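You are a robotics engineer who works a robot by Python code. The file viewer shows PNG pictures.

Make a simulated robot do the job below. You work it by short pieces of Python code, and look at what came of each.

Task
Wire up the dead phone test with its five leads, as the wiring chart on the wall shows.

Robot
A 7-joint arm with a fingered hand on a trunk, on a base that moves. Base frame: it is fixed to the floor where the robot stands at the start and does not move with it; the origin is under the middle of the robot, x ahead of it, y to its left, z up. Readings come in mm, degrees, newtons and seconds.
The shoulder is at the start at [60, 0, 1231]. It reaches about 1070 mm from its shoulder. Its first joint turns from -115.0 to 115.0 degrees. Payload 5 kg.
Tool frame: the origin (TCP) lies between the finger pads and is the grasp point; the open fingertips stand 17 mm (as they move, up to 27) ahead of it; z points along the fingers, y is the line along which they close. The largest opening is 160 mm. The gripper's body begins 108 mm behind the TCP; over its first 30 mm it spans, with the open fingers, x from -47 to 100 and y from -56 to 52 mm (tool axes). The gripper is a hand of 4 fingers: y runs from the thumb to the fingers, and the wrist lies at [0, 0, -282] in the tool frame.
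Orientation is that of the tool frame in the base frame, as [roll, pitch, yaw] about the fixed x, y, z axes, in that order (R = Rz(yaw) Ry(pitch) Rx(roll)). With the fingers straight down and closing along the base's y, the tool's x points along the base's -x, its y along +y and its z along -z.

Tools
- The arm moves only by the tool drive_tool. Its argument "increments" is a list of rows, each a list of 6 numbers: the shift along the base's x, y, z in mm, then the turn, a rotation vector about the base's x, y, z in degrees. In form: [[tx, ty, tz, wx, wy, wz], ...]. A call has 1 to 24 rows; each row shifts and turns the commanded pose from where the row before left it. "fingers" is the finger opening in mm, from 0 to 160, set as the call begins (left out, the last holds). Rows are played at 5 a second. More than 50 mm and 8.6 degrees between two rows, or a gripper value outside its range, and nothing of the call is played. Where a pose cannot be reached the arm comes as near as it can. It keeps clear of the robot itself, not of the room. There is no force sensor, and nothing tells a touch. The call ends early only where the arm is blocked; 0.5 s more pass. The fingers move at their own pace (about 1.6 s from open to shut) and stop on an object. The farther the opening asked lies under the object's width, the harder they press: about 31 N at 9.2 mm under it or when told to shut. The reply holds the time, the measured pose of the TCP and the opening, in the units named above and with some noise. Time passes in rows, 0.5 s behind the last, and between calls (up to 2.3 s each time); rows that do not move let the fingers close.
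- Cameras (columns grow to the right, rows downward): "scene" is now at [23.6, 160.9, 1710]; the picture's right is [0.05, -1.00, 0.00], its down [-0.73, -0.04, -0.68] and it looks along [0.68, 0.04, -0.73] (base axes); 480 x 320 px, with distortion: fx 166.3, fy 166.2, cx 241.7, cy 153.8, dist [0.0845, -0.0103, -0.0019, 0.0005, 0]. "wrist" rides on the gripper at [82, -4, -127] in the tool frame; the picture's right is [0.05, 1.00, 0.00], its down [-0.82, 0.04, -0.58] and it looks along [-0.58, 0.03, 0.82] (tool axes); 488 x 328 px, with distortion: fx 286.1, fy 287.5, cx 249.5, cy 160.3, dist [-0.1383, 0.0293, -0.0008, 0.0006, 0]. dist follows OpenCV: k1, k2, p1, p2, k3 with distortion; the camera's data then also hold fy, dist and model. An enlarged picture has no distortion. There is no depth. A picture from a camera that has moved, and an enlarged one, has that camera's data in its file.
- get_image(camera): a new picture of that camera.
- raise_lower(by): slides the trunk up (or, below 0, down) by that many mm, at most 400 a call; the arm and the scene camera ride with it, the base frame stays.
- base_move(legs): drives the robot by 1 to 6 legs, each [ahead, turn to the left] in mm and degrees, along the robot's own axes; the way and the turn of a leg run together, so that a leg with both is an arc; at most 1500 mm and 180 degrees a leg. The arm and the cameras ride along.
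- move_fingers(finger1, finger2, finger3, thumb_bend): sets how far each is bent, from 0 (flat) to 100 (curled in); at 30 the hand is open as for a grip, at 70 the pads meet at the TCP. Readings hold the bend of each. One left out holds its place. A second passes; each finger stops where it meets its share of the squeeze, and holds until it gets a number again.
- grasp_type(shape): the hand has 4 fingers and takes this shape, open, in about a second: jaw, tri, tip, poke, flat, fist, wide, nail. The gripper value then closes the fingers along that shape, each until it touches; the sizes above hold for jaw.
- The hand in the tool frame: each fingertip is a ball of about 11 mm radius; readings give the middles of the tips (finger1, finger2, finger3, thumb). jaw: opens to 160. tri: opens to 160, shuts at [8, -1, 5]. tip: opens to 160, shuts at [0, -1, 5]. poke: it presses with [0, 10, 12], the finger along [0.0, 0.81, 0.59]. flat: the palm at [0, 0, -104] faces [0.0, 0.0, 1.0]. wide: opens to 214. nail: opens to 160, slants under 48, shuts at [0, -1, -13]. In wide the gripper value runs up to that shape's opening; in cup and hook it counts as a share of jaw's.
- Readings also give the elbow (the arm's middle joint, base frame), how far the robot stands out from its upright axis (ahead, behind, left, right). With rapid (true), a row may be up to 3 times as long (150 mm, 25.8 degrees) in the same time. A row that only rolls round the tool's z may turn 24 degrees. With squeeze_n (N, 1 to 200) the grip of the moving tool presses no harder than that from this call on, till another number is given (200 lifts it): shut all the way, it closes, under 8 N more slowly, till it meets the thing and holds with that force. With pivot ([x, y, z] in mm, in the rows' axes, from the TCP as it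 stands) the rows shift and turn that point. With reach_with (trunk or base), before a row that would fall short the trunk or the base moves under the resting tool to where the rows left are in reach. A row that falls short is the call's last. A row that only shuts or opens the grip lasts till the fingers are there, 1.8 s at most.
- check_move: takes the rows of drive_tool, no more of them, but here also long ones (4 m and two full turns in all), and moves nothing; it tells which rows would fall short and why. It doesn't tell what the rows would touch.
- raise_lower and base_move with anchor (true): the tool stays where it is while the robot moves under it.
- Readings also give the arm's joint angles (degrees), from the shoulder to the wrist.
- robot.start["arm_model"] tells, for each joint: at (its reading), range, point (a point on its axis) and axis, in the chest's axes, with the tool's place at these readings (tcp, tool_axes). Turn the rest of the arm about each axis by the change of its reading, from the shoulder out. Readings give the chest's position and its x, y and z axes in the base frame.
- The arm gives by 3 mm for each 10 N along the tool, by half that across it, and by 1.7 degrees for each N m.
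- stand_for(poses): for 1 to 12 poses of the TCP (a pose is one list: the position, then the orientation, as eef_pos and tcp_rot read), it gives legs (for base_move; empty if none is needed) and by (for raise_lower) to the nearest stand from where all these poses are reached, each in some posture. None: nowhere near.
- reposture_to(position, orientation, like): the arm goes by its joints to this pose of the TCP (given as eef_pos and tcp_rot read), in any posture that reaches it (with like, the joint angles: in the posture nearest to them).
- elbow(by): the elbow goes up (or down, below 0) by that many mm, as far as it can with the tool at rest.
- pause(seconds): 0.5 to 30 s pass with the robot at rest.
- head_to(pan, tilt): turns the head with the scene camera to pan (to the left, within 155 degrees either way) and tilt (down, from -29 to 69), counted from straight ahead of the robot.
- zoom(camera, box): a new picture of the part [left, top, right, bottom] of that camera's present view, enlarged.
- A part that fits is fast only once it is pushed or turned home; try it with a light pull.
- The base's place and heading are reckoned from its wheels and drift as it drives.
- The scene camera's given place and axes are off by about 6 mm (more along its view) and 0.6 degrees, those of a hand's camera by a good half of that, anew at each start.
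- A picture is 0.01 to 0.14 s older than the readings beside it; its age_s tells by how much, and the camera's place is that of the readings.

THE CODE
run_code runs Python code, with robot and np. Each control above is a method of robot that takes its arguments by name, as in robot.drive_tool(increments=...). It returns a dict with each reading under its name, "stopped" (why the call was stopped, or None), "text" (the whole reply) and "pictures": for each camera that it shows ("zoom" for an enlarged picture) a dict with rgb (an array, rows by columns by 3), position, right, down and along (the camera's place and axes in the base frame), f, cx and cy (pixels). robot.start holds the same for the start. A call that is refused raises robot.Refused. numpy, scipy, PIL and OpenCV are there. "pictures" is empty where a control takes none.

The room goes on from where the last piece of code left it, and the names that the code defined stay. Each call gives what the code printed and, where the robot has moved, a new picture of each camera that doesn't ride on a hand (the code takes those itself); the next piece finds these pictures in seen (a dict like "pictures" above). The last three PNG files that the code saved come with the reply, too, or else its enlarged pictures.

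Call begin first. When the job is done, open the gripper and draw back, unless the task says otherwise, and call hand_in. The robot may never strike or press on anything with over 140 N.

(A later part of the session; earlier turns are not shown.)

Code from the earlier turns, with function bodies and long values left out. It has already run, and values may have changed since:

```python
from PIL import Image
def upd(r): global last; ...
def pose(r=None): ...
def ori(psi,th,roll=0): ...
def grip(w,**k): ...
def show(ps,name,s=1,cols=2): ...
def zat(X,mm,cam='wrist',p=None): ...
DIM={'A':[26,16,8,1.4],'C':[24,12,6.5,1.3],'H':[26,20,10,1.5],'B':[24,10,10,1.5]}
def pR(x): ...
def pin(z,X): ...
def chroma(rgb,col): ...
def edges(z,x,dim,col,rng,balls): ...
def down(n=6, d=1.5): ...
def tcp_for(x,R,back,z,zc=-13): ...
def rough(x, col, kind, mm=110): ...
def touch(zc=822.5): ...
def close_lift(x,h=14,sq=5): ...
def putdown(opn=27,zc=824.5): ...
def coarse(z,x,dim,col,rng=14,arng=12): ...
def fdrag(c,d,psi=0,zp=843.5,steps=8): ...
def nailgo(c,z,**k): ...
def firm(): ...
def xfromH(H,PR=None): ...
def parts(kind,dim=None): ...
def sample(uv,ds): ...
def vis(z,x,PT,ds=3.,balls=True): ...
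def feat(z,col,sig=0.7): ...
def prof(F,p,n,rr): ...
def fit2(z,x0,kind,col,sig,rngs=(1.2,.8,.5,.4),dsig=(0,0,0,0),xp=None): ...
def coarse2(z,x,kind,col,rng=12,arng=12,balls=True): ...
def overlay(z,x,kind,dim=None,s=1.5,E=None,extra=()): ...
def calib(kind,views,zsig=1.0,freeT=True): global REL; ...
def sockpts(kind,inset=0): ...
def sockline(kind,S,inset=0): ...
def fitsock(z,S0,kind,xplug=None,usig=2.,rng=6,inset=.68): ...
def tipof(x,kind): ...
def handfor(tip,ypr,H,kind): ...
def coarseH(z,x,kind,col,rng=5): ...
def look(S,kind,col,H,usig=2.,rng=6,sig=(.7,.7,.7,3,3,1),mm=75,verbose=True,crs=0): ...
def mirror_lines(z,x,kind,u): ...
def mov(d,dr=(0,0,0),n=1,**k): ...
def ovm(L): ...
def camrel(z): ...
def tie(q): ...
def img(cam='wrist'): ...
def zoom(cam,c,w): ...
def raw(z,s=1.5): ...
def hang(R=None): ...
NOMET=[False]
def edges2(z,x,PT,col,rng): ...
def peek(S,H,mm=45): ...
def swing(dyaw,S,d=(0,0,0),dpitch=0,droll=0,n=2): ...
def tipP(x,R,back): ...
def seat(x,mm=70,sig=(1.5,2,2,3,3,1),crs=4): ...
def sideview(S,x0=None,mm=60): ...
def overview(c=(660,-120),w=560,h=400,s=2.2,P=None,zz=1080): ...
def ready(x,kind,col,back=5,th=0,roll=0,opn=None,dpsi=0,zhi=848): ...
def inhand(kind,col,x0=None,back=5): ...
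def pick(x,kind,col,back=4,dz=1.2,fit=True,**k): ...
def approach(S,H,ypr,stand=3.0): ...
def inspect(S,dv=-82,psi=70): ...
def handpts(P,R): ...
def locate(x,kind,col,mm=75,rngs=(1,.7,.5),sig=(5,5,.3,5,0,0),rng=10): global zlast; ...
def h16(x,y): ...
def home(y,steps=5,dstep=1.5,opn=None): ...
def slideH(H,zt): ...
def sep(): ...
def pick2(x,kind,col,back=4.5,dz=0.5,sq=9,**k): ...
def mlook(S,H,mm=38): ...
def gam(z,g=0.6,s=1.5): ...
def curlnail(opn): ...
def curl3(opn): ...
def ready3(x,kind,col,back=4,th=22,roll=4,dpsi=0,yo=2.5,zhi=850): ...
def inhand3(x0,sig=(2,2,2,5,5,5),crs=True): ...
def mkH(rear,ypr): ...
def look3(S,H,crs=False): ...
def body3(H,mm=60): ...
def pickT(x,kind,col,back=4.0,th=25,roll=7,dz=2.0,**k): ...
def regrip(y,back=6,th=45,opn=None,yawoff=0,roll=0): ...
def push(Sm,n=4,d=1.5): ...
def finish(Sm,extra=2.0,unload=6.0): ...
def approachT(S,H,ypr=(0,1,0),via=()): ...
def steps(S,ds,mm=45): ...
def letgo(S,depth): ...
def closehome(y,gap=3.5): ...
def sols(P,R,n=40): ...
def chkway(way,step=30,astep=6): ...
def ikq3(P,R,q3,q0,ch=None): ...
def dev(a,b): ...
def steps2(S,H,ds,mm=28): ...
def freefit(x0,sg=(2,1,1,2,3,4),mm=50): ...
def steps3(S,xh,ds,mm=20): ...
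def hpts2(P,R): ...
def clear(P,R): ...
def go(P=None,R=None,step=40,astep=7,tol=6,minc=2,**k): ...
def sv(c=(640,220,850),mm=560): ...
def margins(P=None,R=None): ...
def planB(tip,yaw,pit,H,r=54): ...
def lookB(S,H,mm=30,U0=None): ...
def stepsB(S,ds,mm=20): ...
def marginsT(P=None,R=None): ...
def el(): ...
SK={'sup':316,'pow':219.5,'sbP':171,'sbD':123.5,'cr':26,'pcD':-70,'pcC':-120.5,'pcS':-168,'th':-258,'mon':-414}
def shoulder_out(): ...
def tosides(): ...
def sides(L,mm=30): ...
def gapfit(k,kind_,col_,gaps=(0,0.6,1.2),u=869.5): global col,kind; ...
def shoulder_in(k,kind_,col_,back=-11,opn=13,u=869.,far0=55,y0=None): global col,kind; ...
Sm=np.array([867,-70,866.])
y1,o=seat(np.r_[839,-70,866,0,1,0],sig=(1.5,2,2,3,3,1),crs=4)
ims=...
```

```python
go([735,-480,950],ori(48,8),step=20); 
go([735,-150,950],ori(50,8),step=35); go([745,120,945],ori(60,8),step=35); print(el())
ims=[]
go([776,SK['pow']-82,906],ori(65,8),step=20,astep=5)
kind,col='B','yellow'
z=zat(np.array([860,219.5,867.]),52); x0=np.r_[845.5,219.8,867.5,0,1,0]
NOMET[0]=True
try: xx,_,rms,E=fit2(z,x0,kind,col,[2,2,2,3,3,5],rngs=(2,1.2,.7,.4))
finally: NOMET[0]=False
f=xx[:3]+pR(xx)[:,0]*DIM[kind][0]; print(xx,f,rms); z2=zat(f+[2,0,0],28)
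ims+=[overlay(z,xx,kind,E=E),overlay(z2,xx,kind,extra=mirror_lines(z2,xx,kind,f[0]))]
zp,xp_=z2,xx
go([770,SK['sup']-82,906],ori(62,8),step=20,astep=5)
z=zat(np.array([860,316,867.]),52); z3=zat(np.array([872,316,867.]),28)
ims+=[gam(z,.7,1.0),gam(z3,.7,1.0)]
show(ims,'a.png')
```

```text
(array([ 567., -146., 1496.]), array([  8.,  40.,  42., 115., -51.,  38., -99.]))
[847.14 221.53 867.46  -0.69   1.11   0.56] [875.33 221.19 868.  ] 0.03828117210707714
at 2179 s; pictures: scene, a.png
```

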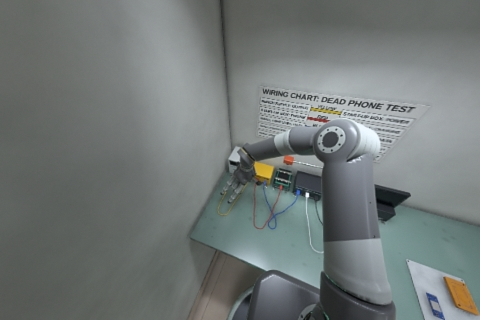

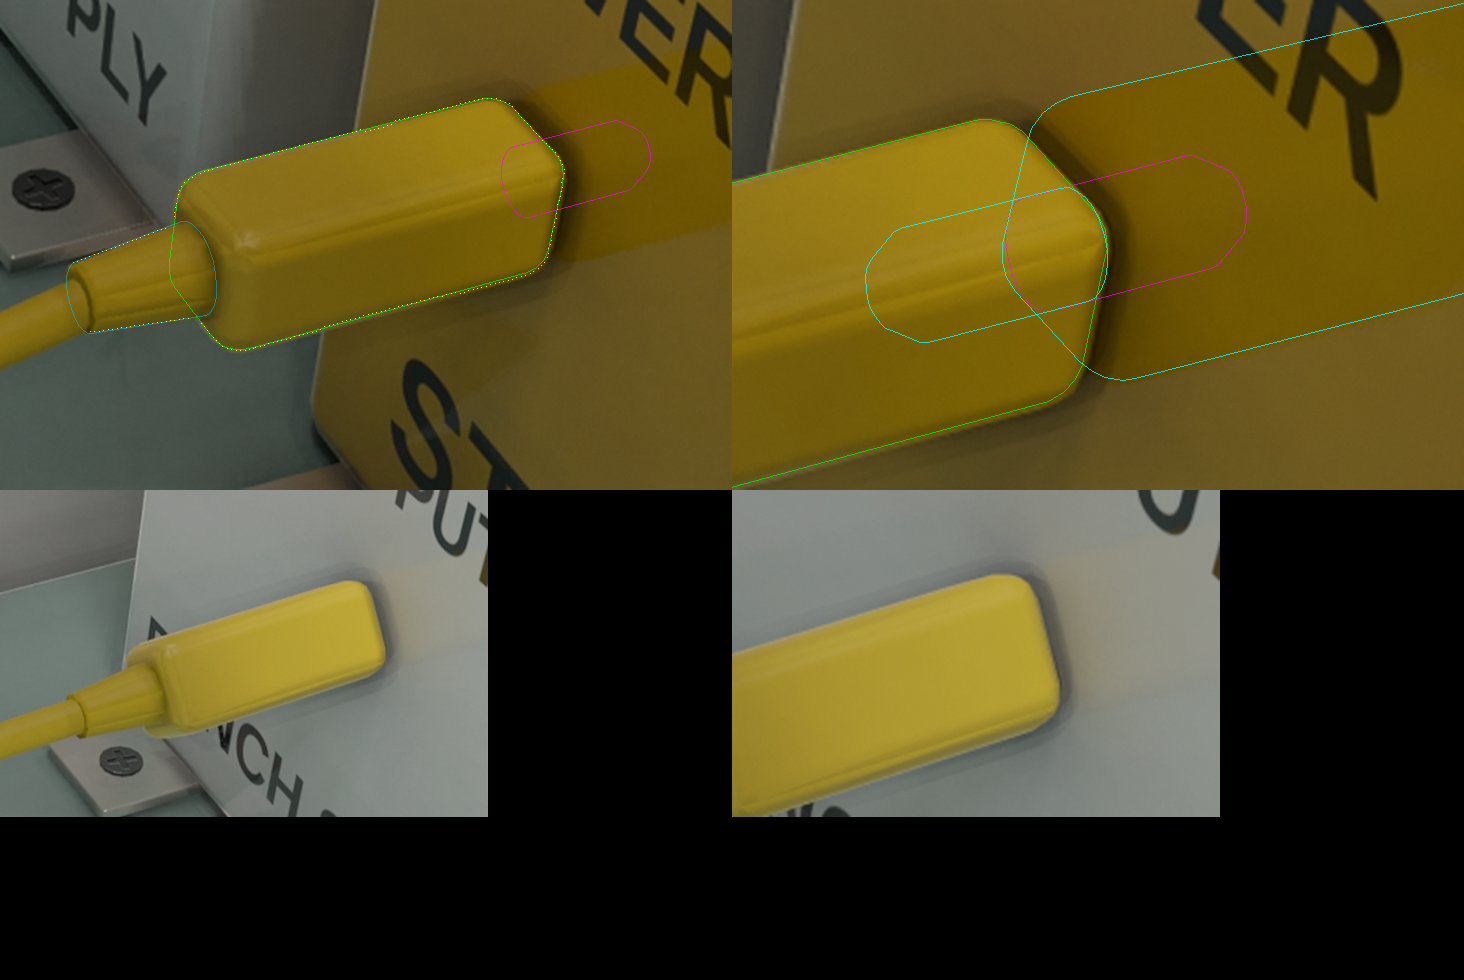

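```python
z=zat(np.array([860,316,867.]),52); best=None
NOMET[0]=True
try:
    for r0 in (-45,-30,-15,15,30):
        for du in (-2,1):
            xx,_,rms,E=fit2(z,np.r_[844+du,317.5,867.5,0,1,r0],kind,col,[3,3,3,3,3,10],rngs=(2.5,1.2,.7,.4))
            if best is None or rms<best[0]: best=(rms,xx,E)
finally: NOMET[0]=False
rms,xx,E=best; f=xx[:3]+pR(xx)[:,0]*DIM[kind][0]; print(xx,f,rms); z2=zat(f+[2,0,0],28)
show([overlay(z,xx,kind,E=E),overlay(z2,xx,kind,extra=mirror_lines(z2,xx,kind,f[0]))],'a.png')
go([730,200,960],ori(50,5),step=25); go([660,-100,1050],ori(45,0),step=35); print(el())
upd(robot.grasp_type(shape='jaw')); grip(160,squeeze_n=200)
go([620,-430,1080],ori(35,0),step=35); print(el(),pose()[0])
upd(robot.pause(seconds=3))
r=robot.zoom(camera='scene',box=[190,75,440,275]); Image.fromarray(r['pictures']['zoom']['rgb']).resize((1200,int(1200*r['pictures']['zoom']['rgb'].shape[0]/r['pictures']['zoom']['rgb'].shape[1]))).save('b.png')
r=robot.zoom(camera='scene',box=[250,80,440,170]); Image.fromarray(r['pictures']['zoom']['rgb']).resize((1200,int(1200*r['pictures']['zoom']['rgb'].shape[0]/r['pictures']['zoom']['rgb'].shape[1]))).save('c.png')
```

```text
[848.45 316.81 864.47  -1.08   2.93 -41.97] [876.61 316.27 865.91] 0.03193859661710491
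(array([ 375., -173., 1598.]), array([  46.,    9.,   55.,  133.,  -24.,   49., -132.]))
(array([ 349., -249., 1585.]), array([  76.,   14.,   37.,  120.,  -26.,   58., -173.])) [ 617.6 -431.4 1078.1]
at 2189 s; pictures: scene, a.png, b.png, c.png
```

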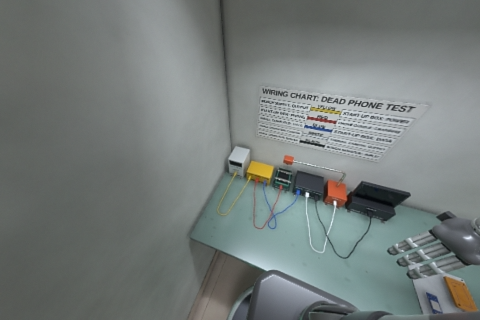

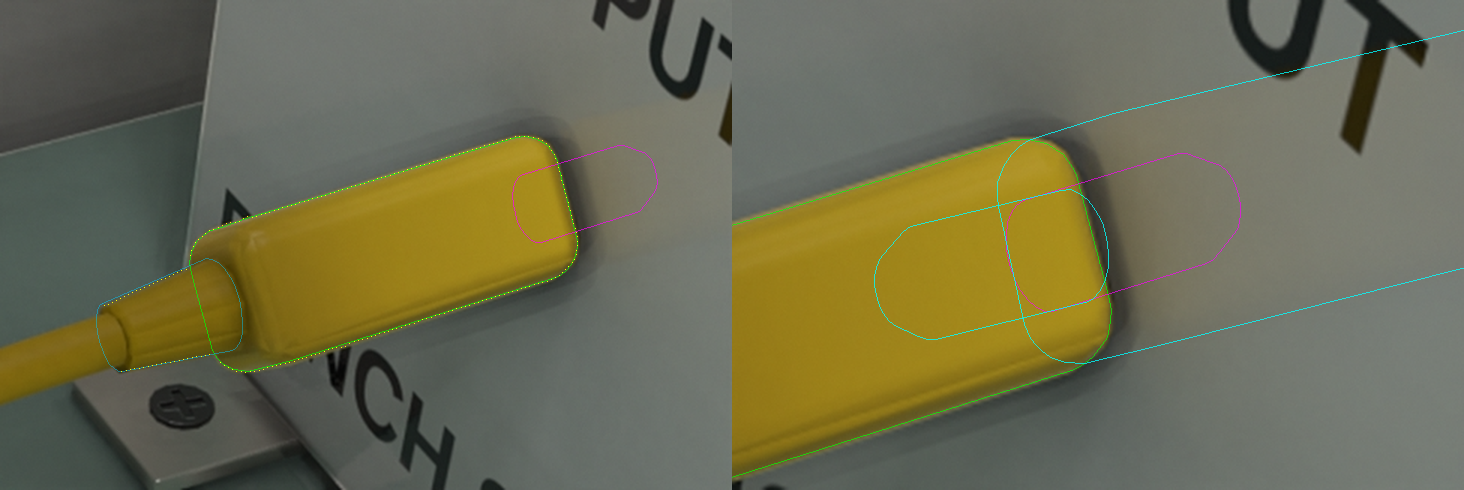

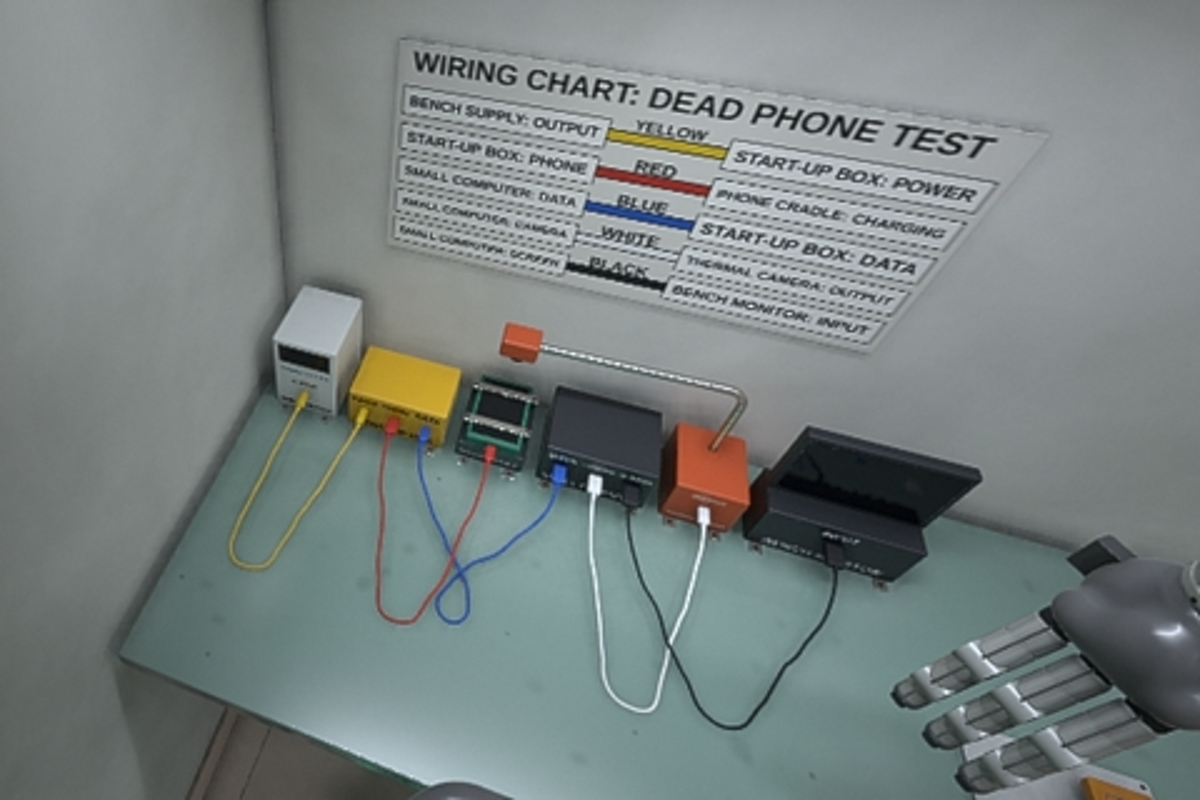

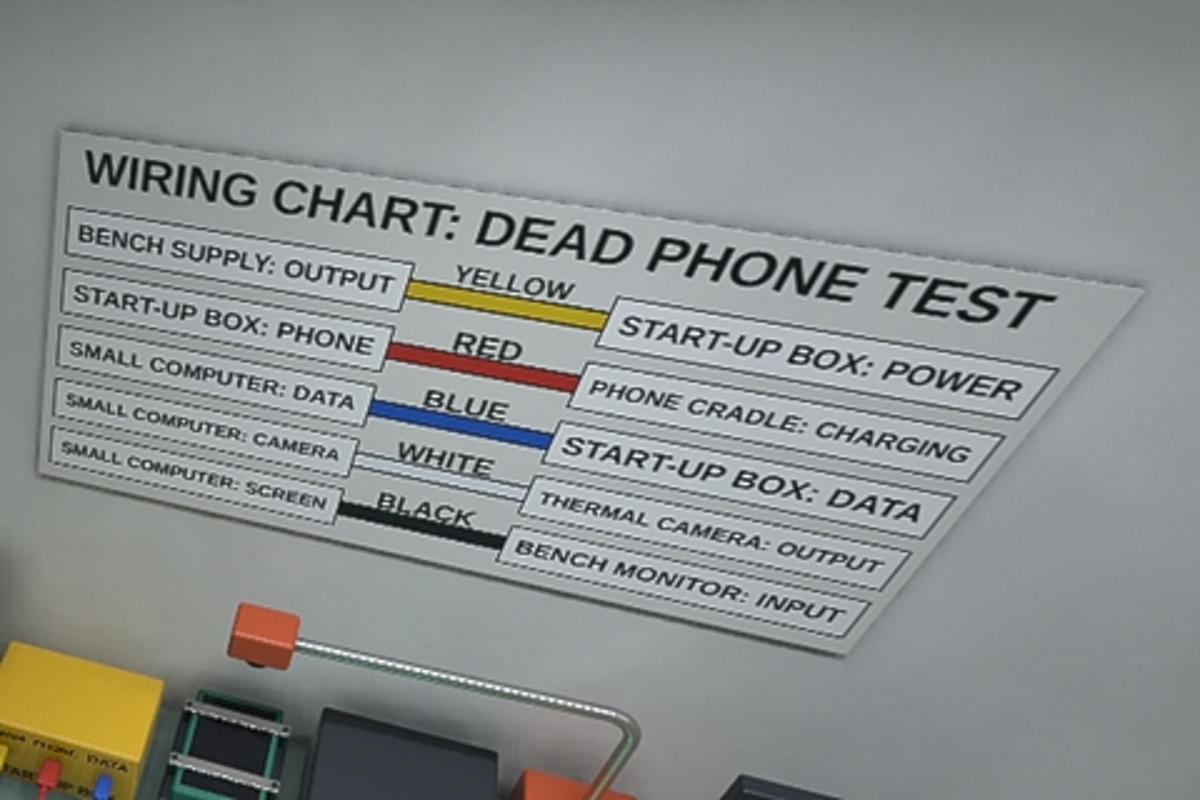

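Request:
hand_in()

```text
Handed in.
```

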